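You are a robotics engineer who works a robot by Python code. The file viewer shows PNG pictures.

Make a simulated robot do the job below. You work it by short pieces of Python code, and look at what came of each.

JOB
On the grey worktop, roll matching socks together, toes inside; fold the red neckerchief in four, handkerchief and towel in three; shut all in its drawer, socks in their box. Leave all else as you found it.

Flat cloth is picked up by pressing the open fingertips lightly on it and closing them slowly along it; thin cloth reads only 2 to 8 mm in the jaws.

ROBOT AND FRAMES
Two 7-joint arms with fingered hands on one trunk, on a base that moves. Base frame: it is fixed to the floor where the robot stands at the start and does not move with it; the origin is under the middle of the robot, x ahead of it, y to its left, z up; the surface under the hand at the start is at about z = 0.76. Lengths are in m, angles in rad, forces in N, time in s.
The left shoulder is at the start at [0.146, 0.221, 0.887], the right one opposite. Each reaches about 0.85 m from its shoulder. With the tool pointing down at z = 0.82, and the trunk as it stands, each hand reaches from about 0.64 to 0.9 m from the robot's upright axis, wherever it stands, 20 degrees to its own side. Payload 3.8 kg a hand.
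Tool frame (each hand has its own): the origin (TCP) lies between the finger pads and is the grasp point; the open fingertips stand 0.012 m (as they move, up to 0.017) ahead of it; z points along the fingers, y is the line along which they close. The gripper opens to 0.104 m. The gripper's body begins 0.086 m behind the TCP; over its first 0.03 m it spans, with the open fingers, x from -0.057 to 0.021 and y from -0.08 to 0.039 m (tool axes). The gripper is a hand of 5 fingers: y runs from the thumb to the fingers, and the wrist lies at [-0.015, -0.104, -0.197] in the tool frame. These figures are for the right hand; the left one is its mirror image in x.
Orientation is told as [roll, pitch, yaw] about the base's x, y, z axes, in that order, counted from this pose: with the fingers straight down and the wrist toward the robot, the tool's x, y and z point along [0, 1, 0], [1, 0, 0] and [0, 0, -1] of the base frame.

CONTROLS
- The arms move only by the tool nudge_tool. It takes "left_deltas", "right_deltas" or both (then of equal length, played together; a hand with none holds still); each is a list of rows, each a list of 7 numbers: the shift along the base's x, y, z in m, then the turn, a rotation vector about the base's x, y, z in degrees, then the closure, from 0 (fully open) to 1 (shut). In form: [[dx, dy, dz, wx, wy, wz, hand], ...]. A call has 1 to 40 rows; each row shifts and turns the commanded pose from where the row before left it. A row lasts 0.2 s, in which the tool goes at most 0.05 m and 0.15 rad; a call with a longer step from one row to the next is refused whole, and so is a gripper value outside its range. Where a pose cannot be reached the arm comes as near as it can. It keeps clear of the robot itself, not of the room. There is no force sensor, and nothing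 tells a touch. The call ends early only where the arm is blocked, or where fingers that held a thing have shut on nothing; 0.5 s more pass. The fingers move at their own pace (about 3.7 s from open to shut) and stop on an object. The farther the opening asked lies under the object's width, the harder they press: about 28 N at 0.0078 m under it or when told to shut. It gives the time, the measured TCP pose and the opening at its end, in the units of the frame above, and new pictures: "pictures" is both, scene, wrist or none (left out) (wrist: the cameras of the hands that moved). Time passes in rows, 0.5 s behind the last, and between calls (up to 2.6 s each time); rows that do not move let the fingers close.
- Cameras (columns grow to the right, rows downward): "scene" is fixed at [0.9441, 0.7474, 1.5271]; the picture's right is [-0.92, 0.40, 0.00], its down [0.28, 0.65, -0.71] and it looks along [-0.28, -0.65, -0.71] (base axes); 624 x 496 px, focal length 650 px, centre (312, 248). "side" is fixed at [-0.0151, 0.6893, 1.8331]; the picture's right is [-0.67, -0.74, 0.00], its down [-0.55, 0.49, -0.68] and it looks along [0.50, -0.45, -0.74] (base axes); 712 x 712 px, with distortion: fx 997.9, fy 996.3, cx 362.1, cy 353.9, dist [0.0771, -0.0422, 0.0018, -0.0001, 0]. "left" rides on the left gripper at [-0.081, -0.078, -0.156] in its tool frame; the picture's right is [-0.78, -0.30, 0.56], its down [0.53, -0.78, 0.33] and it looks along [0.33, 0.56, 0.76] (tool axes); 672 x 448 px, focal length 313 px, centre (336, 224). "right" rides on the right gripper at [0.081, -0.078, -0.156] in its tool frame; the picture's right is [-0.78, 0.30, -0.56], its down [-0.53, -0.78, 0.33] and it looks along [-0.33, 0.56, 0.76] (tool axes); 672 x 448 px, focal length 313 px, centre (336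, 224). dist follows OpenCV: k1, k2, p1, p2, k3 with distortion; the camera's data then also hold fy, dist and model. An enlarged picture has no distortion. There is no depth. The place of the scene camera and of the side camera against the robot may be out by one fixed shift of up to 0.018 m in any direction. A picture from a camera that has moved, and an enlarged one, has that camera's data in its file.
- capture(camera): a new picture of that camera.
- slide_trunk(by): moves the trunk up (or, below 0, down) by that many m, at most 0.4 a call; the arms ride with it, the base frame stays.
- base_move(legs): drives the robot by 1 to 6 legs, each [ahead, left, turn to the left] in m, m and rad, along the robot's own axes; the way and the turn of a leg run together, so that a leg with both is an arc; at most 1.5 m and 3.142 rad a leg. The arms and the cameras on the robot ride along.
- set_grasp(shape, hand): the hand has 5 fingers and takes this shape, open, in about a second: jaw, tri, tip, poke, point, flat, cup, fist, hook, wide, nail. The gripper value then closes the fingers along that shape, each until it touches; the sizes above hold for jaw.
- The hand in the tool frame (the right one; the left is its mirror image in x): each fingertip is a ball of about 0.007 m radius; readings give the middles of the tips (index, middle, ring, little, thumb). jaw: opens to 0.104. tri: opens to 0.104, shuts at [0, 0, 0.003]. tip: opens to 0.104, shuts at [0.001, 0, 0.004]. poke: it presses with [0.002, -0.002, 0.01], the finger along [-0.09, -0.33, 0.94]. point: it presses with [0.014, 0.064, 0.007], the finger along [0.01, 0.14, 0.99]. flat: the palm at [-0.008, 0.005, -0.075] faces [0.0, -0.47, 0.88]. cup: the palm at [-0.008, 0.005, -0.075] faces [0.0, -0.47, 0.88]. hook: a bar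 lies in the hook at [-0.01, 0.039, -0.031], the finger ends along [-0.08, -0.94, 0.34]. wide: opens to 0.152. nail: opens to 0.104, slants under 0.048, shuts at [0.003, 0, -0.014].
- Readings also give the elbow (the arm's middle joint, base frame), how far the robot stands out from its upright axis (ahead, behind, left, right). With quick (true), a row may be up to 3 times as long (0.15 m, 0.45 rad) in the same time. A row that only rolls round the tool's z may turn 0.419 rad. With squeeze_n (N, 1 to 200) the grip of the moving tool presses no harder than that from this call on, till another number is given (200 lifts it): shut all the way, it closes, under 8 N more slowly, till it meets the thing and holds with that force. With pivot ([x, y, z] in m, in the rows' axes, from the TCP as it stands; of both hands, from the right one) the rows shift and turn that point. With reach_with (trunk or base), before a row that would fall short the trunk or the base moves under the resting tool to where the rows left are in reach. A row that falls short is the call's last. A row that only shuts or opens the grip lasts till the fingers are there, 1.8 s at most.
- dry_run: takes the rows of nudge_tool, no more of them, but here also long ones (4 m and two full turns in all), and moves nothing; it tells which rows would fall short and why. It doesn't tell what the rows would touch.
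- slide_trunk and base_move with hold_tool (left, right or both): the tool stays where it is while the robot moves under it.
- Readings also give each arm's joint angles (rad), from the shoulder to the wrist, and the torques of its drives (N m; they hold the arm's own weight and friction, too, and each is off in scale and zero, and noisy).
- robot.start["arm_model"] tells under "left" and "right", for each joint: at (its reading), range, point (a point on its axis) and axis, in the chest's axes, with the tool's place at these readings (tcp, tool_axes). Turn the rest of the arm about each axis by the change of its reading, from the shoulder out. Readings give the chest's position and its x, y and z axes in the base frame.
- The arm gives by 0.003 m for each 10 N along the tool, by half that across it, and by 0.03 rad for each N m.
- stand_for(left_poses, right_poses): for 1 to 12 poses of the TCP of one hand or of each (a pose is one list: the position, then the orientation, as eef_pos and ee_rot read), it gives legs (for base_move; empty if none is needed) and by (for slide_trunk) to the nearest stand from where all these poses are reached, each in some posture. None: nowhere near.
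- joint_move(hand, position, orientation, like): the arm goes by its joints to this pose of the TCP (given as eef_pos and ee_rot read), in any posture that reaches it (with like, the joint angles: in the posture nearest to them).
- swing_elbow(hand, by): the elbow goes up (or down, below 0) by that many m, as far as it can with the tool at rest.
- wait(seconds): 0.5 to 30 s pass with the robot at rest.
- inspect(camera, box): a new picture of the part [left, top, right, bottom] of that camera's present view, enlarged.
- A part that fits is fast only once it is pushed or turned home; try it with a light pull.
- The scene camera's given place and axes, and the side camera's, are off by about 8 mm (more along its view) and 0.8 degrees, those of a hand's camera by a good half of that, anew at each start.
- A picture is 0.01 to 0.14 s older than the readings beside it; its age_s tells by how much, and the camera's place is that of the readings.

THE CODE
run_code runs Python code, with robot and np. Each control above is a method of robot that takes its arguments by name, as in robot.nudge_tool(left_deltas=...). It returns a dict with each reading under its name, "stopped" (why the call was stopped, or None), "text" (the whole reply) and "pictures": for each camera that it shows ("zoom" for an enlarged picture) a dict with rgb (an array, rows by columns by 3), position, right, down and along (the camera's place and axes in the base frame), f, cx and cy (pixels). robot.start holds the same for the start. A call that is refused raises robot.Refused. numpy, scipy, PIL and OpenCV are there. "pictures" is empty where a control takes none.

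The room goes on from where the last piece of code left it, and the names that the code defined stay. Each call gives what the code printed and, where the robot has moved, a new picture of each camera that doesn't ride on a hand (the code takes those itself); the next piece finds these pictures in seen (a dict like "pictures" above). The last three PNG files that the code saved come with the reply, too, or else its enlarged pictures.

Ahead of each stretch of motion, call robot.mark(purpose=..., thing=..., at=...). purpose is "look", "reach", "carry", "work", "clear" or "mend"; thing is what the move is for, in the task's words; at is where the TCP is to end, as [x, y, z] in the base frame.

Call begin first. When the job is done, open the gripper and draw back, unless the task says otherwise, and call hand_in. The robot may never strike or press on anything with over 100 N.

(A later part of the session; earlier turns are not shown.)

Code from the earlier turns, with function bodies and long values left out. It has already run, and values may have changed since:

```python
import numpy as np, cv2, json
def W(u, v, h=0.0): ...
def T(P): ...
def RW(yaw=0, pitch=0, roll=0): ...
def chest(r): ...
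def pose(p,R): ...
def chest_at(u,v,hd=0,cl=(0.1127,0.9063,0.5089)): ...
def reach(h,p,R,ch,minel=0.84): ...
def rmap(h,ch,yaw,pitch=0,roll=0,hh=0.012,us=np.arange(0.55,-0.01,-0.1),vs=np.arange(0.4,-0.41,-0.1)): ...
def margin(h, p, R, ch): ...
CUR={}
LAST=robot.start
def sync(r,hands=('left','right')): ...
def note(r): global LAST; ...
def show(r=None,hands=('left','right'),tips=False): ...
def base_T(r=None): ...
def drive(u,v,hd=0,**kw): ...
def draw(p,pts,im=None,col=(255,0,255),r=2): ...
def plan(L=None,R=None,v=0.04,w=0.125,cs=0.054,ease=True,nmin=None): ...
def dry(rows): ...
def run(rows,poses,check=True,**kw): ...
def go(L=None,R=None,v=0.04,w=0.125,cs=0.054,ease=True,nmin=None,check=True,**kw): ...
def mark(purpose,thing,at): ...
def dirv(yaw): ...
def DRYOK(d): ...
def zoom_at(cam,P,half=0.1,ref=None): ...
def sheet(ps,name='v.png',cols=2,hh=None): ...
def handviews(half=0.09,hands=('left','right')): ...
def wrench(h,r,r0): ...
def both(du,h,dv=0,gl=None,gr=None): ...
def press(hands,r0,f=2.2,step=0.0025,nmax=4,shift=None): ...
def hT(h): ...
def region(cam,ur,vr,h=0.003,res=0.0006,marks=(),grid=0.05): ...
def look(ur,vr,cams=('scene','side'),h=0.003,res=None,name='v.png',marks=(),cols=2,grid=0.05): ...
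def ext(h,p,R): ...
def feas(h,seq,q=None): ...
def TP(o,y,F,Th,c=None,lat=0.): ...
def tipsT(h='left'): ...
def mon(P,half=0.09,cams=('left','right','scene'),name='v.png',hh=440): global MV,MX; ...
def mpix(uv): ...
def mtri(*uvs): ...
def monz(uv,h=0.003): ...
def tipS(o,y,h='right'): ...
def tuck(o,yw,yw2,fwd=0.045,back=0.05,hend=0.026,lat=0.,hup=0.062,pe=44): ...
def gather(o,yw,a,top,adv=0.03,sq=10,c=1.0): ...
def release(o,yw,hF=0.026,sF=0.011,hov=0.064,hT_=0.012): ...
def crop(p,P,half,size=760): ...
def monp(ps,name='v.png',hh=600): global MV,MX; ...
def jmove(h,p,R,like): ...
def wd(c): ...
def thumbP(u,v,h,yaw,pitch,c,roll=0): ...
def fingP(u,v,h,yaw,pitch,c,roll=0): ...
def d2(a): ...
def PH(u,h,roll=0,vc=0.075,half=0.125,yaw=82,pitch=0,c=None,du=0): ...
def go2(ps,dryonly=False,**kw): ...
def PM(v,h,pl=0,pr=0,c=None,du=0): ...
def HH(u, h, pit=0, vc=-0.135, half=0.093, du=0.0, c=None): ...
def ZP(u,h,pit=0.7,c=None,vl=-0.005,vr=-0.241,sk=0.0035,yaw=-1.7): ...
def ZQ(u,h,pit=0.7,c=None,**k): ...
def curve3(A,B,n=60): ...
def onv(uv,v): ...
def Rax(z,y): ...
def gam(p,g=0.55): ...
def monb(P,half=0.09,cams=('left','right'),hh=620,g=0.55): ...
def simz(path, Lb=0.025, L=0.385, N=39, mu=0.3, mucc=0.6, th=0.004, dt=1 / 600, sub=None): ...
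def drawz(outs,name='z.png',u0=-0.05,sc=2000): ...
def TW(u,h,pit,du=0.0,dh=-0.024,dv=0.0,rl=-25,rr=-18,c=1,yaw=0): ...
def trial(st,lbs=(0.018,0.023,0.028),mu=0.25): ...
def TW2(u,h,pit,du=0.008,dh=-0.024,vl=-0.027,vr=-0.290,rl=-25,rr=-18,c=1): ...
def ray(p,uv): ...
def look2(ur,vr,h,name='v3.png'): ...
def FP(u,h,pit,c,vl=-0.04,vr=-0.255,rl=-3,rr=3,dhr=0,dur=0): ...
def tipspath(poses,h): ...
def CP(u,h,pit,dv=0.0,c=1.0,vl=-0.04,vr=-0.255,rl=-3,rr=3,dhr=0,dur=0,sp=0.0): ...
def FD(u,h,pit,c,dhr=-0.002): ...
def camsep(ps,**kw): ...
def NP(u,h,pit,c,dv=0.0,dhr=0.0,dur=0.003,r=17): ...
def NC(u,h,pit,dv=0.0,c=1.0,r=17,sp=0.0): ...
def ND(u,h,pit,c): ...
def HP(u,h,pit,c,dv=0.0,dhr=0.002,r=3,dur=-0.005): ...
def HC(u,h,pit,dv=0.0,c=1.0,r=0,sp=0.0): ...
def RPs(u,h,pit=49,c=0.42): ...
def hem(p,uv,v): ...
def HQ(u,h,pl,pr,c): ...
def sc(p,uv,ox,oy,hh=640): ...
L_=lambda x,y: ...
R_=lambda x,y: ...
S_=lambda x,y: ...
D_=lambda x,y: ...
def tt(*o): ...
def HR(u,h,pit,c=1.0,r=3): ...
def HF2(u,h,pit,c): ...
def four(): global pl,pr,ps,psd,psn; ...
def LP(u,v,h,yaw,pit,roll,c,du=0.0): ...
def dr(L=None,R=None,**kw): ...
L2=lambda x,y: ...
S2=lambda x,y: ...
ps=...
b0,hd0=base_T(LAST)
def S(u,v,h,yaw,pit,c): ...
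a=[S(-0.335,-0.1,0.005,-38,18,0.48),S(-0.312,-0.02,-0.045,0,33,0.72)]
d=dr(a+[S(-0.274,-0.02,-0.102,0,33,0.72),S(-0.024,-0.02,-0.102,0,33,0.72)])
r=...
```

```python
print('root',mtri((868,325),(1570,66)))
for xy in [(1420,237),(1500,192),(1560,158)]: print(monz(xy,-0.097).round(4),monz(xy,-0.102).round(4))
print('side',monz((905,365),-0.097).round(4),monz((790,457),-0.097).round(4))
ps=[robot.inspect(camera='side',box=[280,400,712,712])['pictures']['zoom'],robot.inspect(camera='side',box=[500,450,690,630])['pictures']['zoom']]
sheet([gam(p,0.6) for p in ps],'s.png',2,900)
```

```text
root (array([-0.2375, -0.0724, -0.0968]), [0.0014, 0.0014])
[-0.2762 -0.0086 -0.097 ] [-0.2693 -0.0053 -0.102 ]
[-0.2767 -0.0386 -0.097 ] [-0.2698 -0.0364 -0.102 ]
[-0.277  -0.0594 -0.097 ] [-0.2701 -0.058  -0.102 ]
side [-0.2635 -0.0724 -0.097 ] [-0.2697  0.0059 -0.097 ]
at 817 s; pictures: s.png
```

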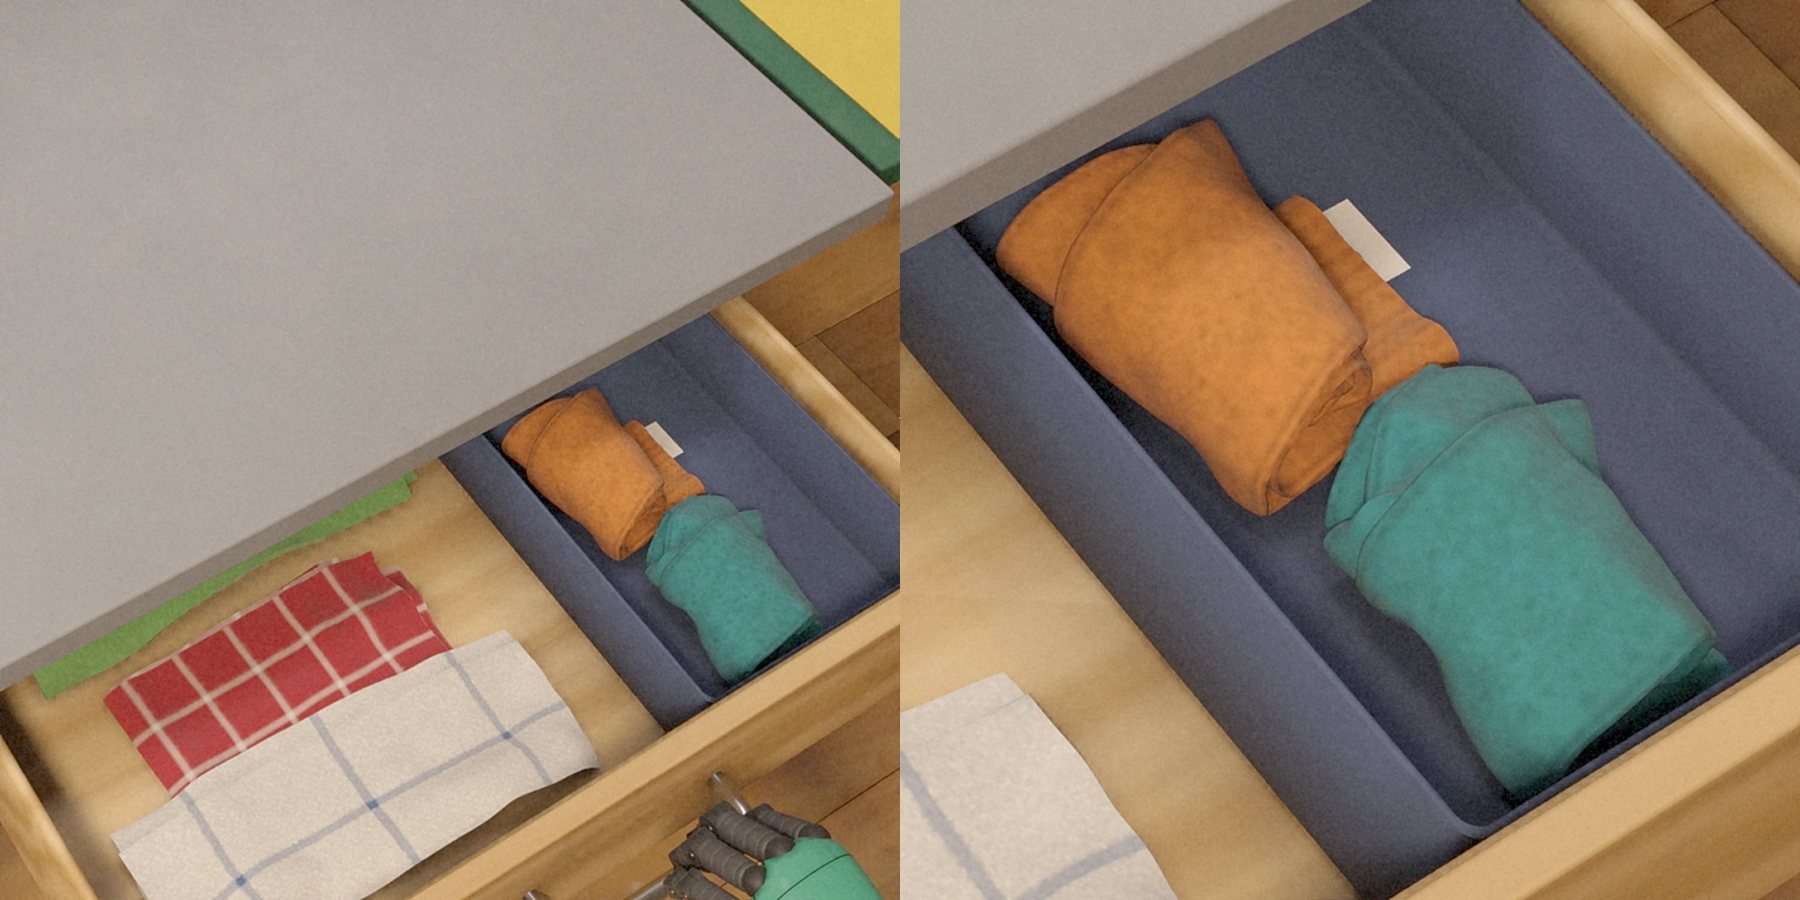

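```python
r=go(L=[S(-0.286,-0.02,-0.082,0,33,0.72),S(-0.273,-0.02,-0.102,0,33,0.72)],v=0.022)
r0=LAST; show(r,('left',))
r=go(L=[S(-0.273,-0.02,-0.102,0,33,1.0)],squeeze_n=25)
show(r,('left',)); print(wrench('left',LAST,r0))
monb(W(-0.274,0.0,-0.09),0.08,cams=('side','left'),g=0.7)
```

```text
t 818.6 stopped None
l T [-0.2743 -0.0196 -0.1016] err [-1.2  0.6  0.4] rot 0.5 w 0.027 c 0.72 q [ 1.16  0.28 -1.83  1.93 -0.44 -1.74  1.76] tq [11.88, -1.92, 5.64, 1.47, -0.92, -0.28, 0.11] elbow [-0.42  0.32  0.07]
t 820.9 stopped None
l T [-0.2728 -0.0193 -0.1051] err [ 0.3  0.7 -3.1] rot 0.5 w 0.008 c 1.00 q [ 1.16  0.28 -1.83  1.93 -0.44 -1.73  1.76] tq [16.06, -4.87, 9.4, 3.66, -2.3, -0.59, 0.32] elbow [-0.42  0.32  0.07]
[-0.0304  0.677  -9.8149]
at 821 s; pictures: scene, side, v.png
```

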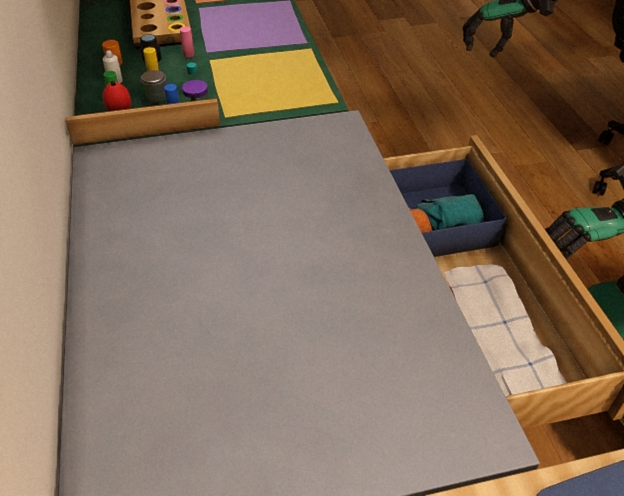

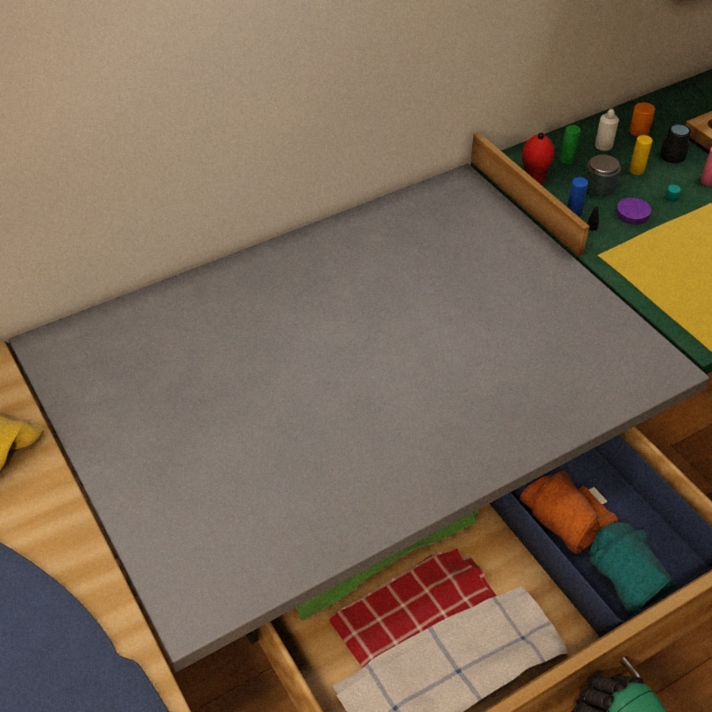

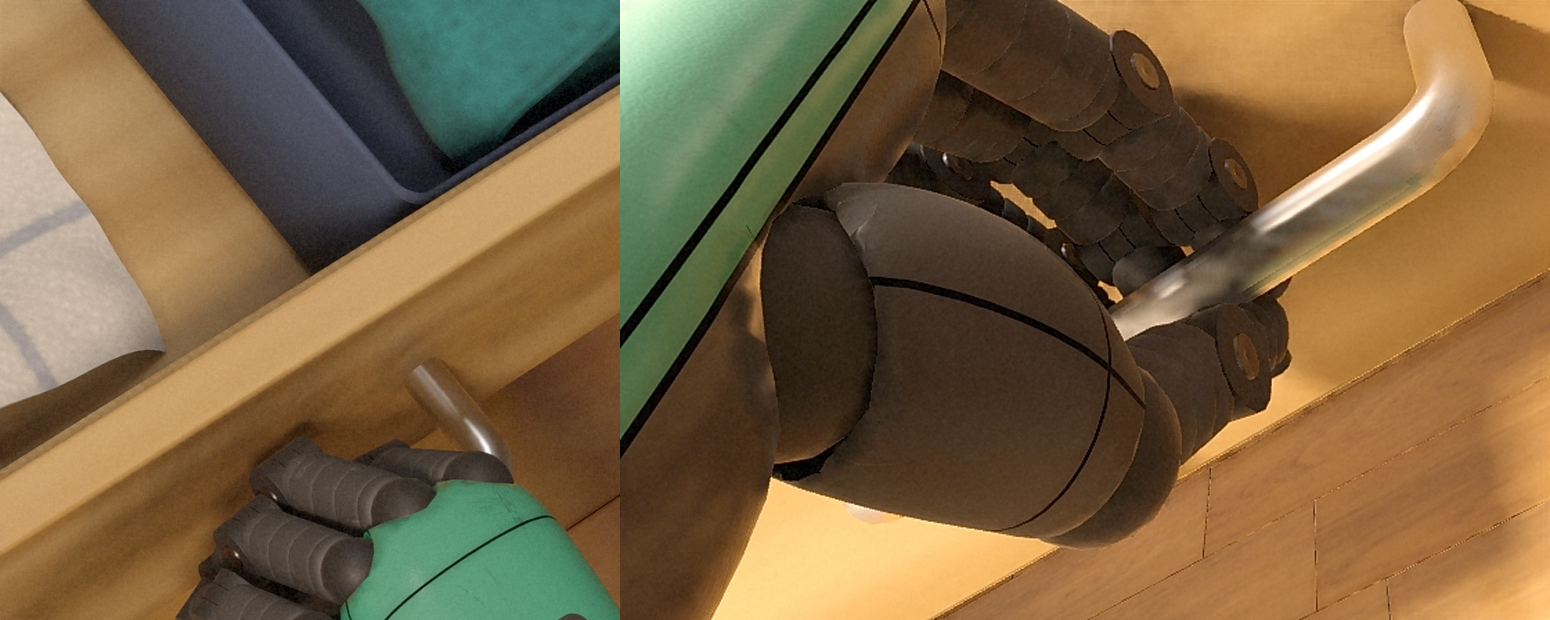

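```python
mark('work','drawer',W(-0.027,-0.02,-0.105))
r=go(L=[S(-0.255,-0.02,-0.105,0,33,1.0),S(-0.15,-0.02,-0.105,0,33,1.0),S(-0.04,-0.02,-0.105,0,33,1.0)],v=[0.012,0.02,0.018])
show(r,('left',)); r1=LAST
monb(W(-0.02,0.0,-0.08),0.12,cams=('side','left'),g=0.7)
```

```text
t 824.1 stopped None
l T [-0.0437 -0.0213 -0.1083] err [-3.8 -0.6 -3.3] rot 0.4 w 0.003 c 1.00 q [ 1.34  0.14 -1.64  1.24 -0.22 -1.12  1.74] tq [26.77, -2.76, 12.51, 0.25, -2.54, -0.66, 0.33] elbow [-0.38  0.27  0.11]
at 824 s; pictures: scene, side, v.png
```

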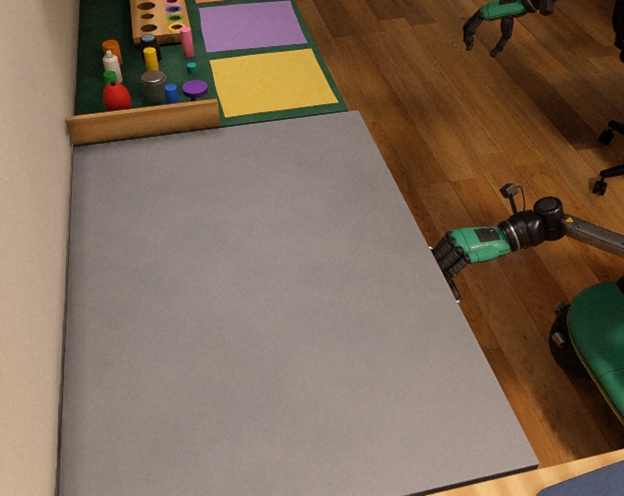

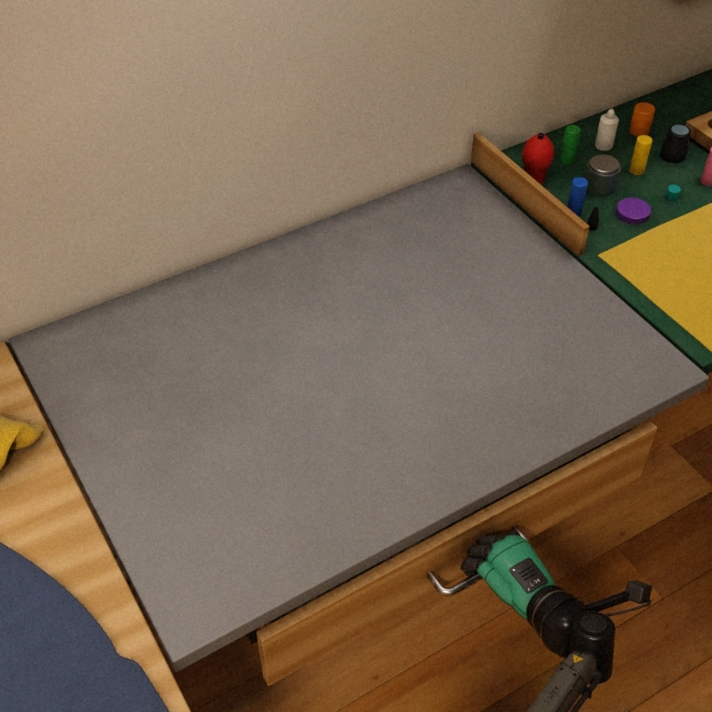

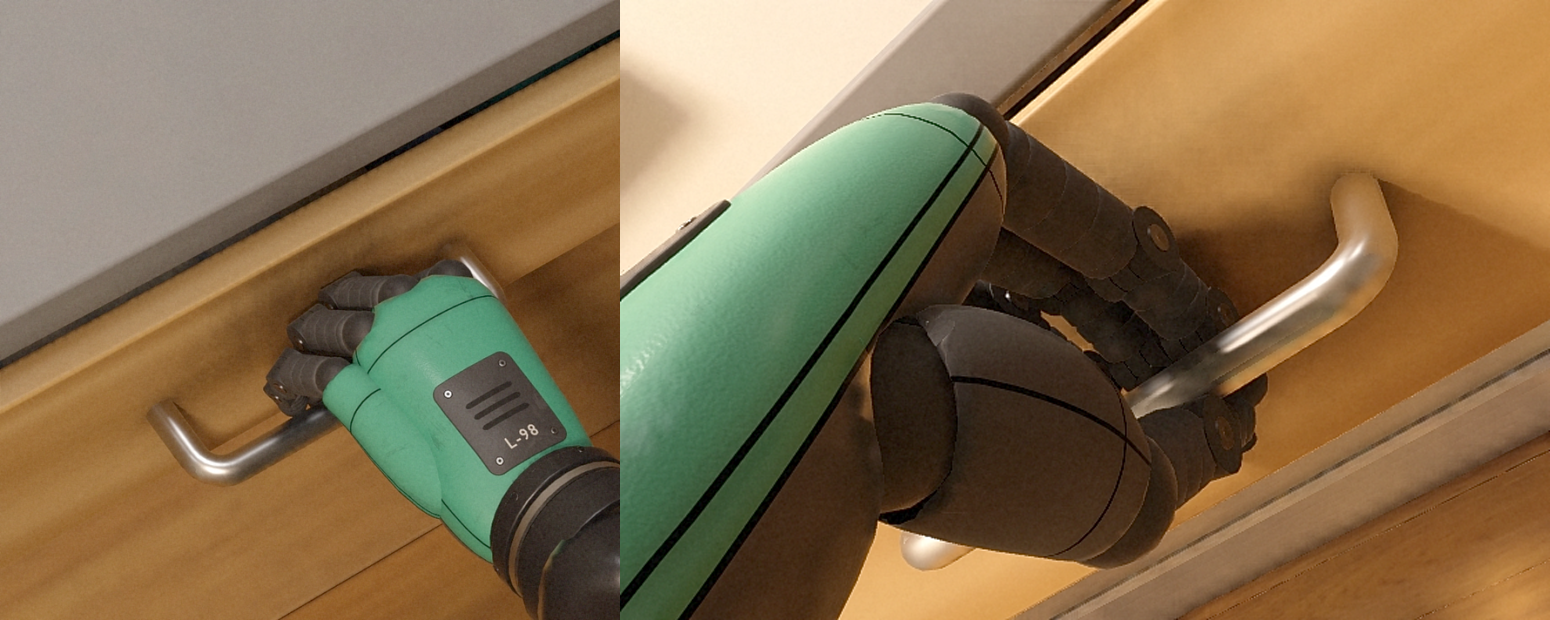

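```python
print('root',mtri((457,246),(1355,178)))
for u in [-0.028,-0.023,-0.019,-0.016,-0.013,-0.010]:
    r=go(L=[S(u,-0.02,-0.1075,0,33,1.0)],v=0.007)
    P=T(np.array(r['left_eef_pos'])); f=wrench('left',LAST,r1)
    print(u,P.round(4),'lag',round(u-P[0],4),'dF',np.round(f,1),r['left_grip_width'],r['stopped'])
    if u-P[0]>0.0068 or r['stopped'] or np.hypot(f[0],f[1])>14: break
monb(W(-0.01,0.0,-0.08),0.12,cams=('side','left'),g=0.7)
```

```text
root (array([-0.0185, -0.0743, -0.0937]), [0.0006, 0.0006])
-0.028 [-0.0313 -0.0216 -0.1095] lag 0.0033 dF [-0.1  0.2  3. ] 0.003 None
-0.023 [-0.0269 -0.0218 -0.1098] lag 0.0039 dF [0.  0.3 2.8] 0.003 None
-0.019 [-0.0226 -0.0215 -0.1099] lag 0.0036 dF [-0.8  0.3  2.6] 0.003 None
-0.016 [-0.0199 -0.0217 -0.1095] lag 0.0039 dF [-2.   0.4  3. ] 0.003 None
-0.013 [-0.0172 -0.0218 -0.1098] lag 0.0042 dF [-3.   0.4  3.2] 0.003 None
-0.01 [-0.0162 -0.0224 -0.1099] lag 0.0062 dF [-7.2  1.2  1.8] 0.003 None
at 829 s; pictures: scene, side, v.png
```

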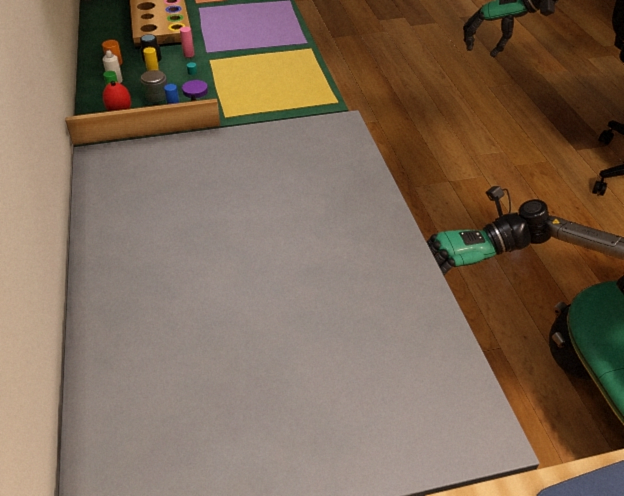

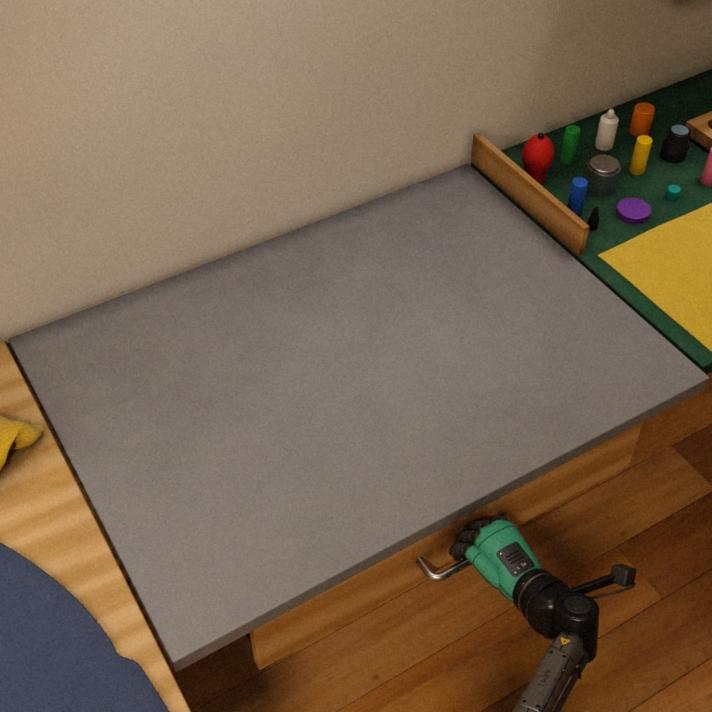

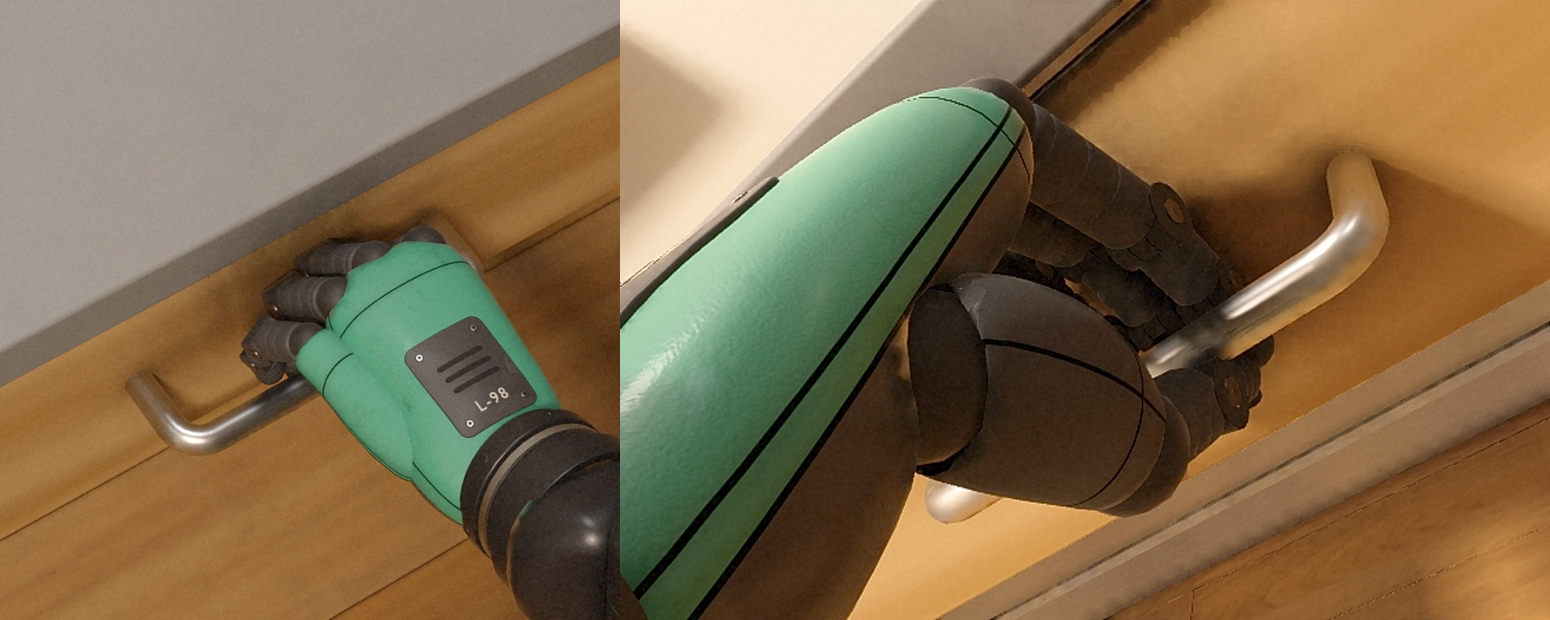

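```python
print('root',mtri((432,214),(1352,156)))
from PIL import Image
s0=robot.start['pictures']['side']['rgb']; s1=robot.capture(camera='side')['pictures']['side']['rgb']
def crop(a): return np.array(Image.fromarray(np.asarray(a,dtype=np.uint8)[400:712,220:712]).resize((984,624),Image.LANCZOS))
Image.fromarray(np.hstack([crop(s0),crop(s1)])).save('cmp.png')
mark('clear','drawer handle',W(-0.25,0.1,0.03))
r=go(L=[S(-0.026,-0.02,-0.105,0,33,0.73)])
show(r,('left',))
if r['stopped'] is None and r['left_grip_width']>0.022:
    Rp=CUR['right']
    r=go(L=[S(-0.04,-0.02,-0.084,0,33,0.73),S(-0.066,-0.02,-0.048,0,33,0.7),S(-0.24,0.1,0.03,0,25,0.0)],
         R=[(Rp[0],Rp[1],0.55),(Rp[0],Rp[1],0.48),(Rp[0],Rp[1],0.0)],v=[0.015,0.025,0.04])
    show(r)
```

```text
root (array([ 0.0095, -0.075 , -0.0947]), [0.0002, 0.0002])
t 831.1 stopped None
l T [-0.0277 -0.0217 -0.1044] err [-2.  -1.4  0.6] rot 0.2 w 0.0289 c 0.73 q [ 1.34  0.11 -1.61  1.17 -0.22 -1.07  1.72] tq [22.8, -1.73, 8.74, -0.02, -1.63, -0.44, 0.16] elbow [-0.38  0.26  0.11]
t 835.2 stopped None
l T [-0.2404  0.1007  0.0299] err [-0.3  0.8 -0.1] rot 0.4 w 0.1022 c 0.00 q [ 1.4   0.78 -1.54  2.43  0.04 -1.66  1.55] tq [12.2, -0.16, 6.64, 0.79, -0.85, -0.17, 0.06] elbow [-0.42  0.44  0.16]
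r T [-0.3479 -0.556   0.0304] err [0.  0.  0.2] rot 0.1 w 0.1015 c 0.00 q [ 1.72  2.24 -1.67  2.1   1.04 -0.61  0.69] tq [0.64, 2.19, 7.58, -0.14, -0.46, 0.65, -0.06] elbow [-0.79 -0.43  0.28]
at 835 s; pictures: scene, side, cmp.png
```

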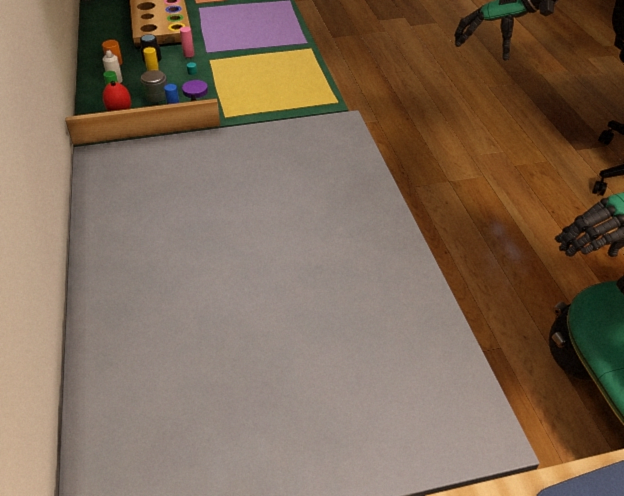

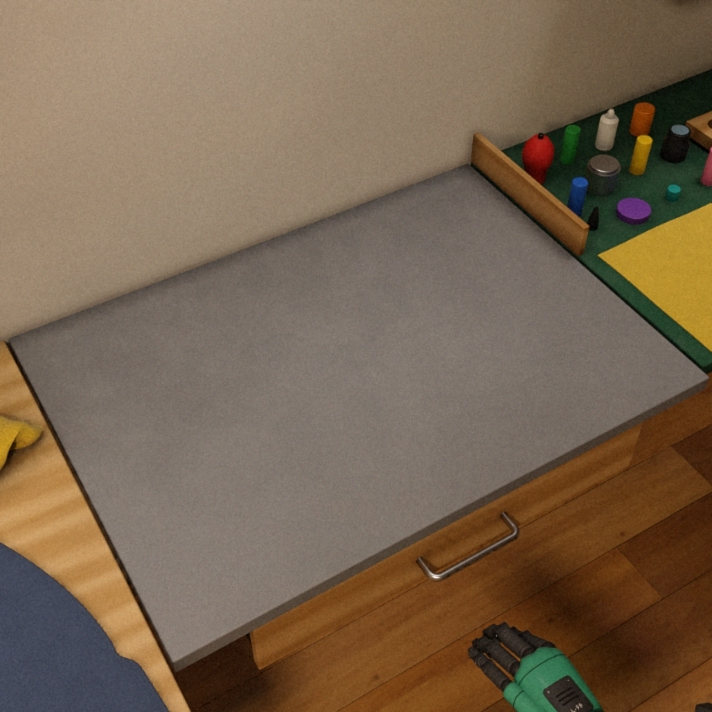

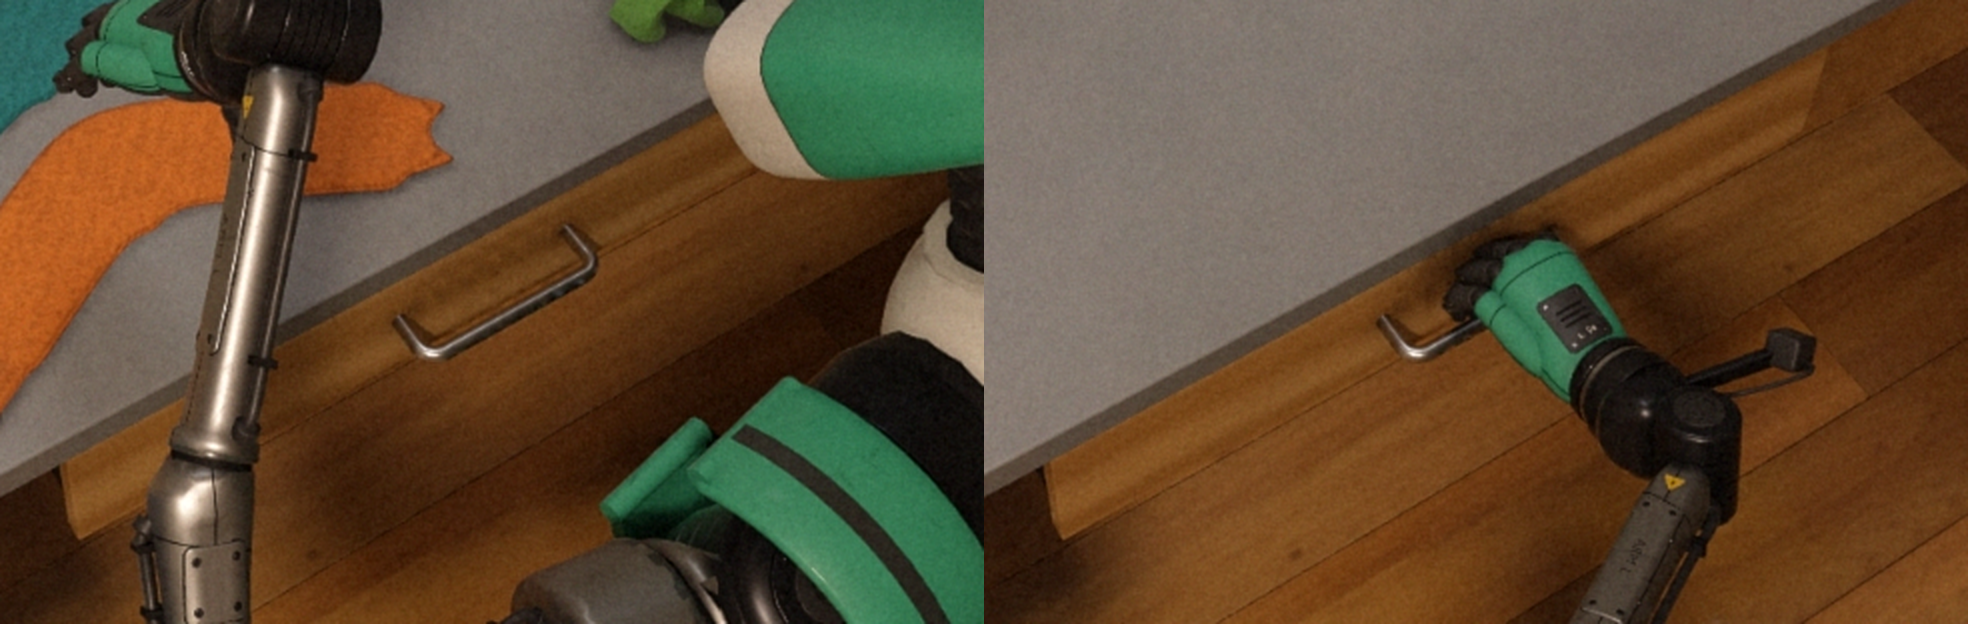

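```python
import cv2
s1=robot.capture(camera='side')['pictures']['side']['rgb']; c1=robot.capture(camera='scene')['pictures']['scene']['rgb']; c0=robot.start['pictures']['scene']['rgb']
g=lambda a:cv2.cvtColor(np.asarray(a,dtype=np.uint8),cv2.COLOR_RGB2GRAY).astype(np.float32)
print('handle shift px',cv2.phaseCorrelate(g(s0)[508:590,410:526],g(s1)[508:590,410:526]))
Image.fromarray(np.hstack([np.asarray(s0,np.uint8),np.asarray(s1,np.uint8)])).save('a.png')
Image.fromarray(np.hstack([np.asarray(c0,np.uint8),np.asarray(c1,np.uint8)])).save('b.png')
ps=[robot.capture(camera=c)['pictures'][c] for c in ['left','right']]
sheet([gam(p,0.7) for p in ps],'s.png',2,560)
```

```text
handle shift px ((0.08521194459271442, 0.013161333728483271), 1.0260875518233687)
at 835 s; pictures: a.png, b.png, s.png
```

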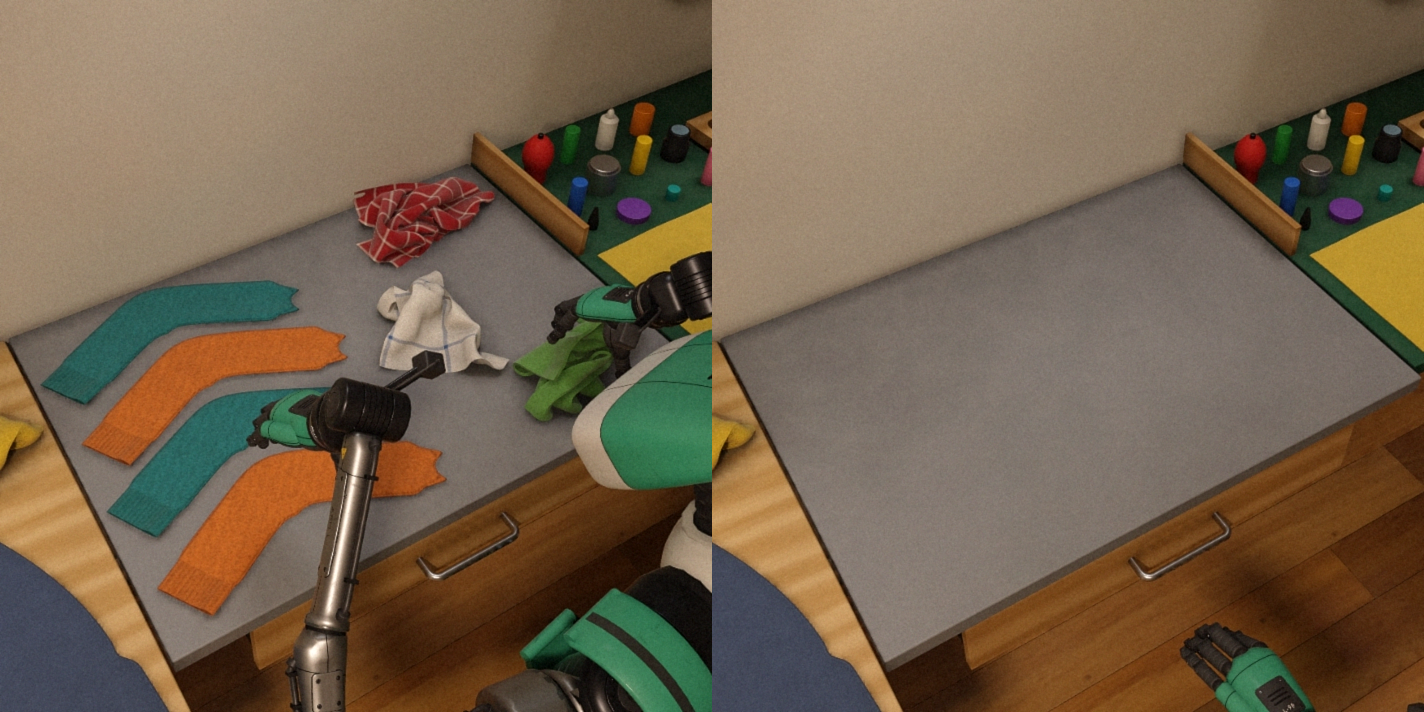

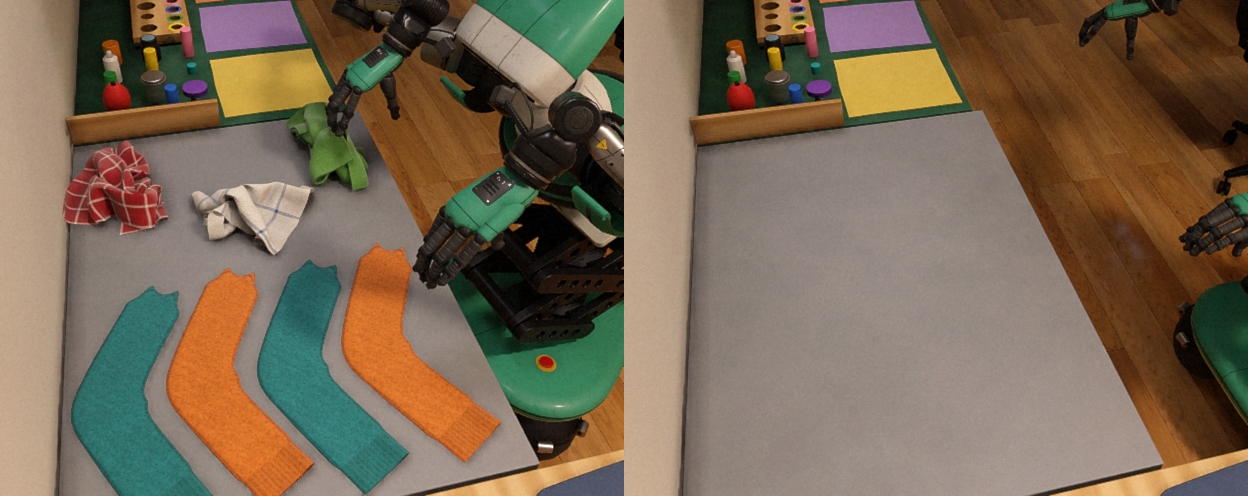

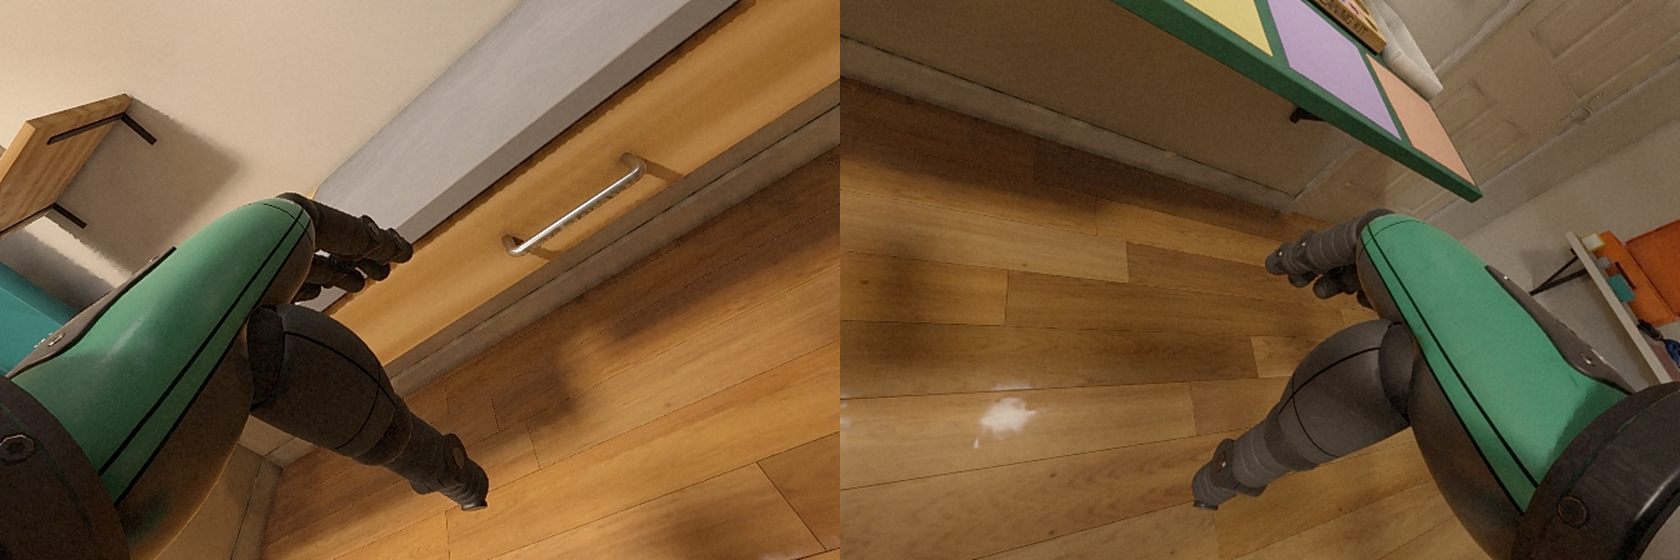

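Request:
hand_in()

```text
Handed in.
```

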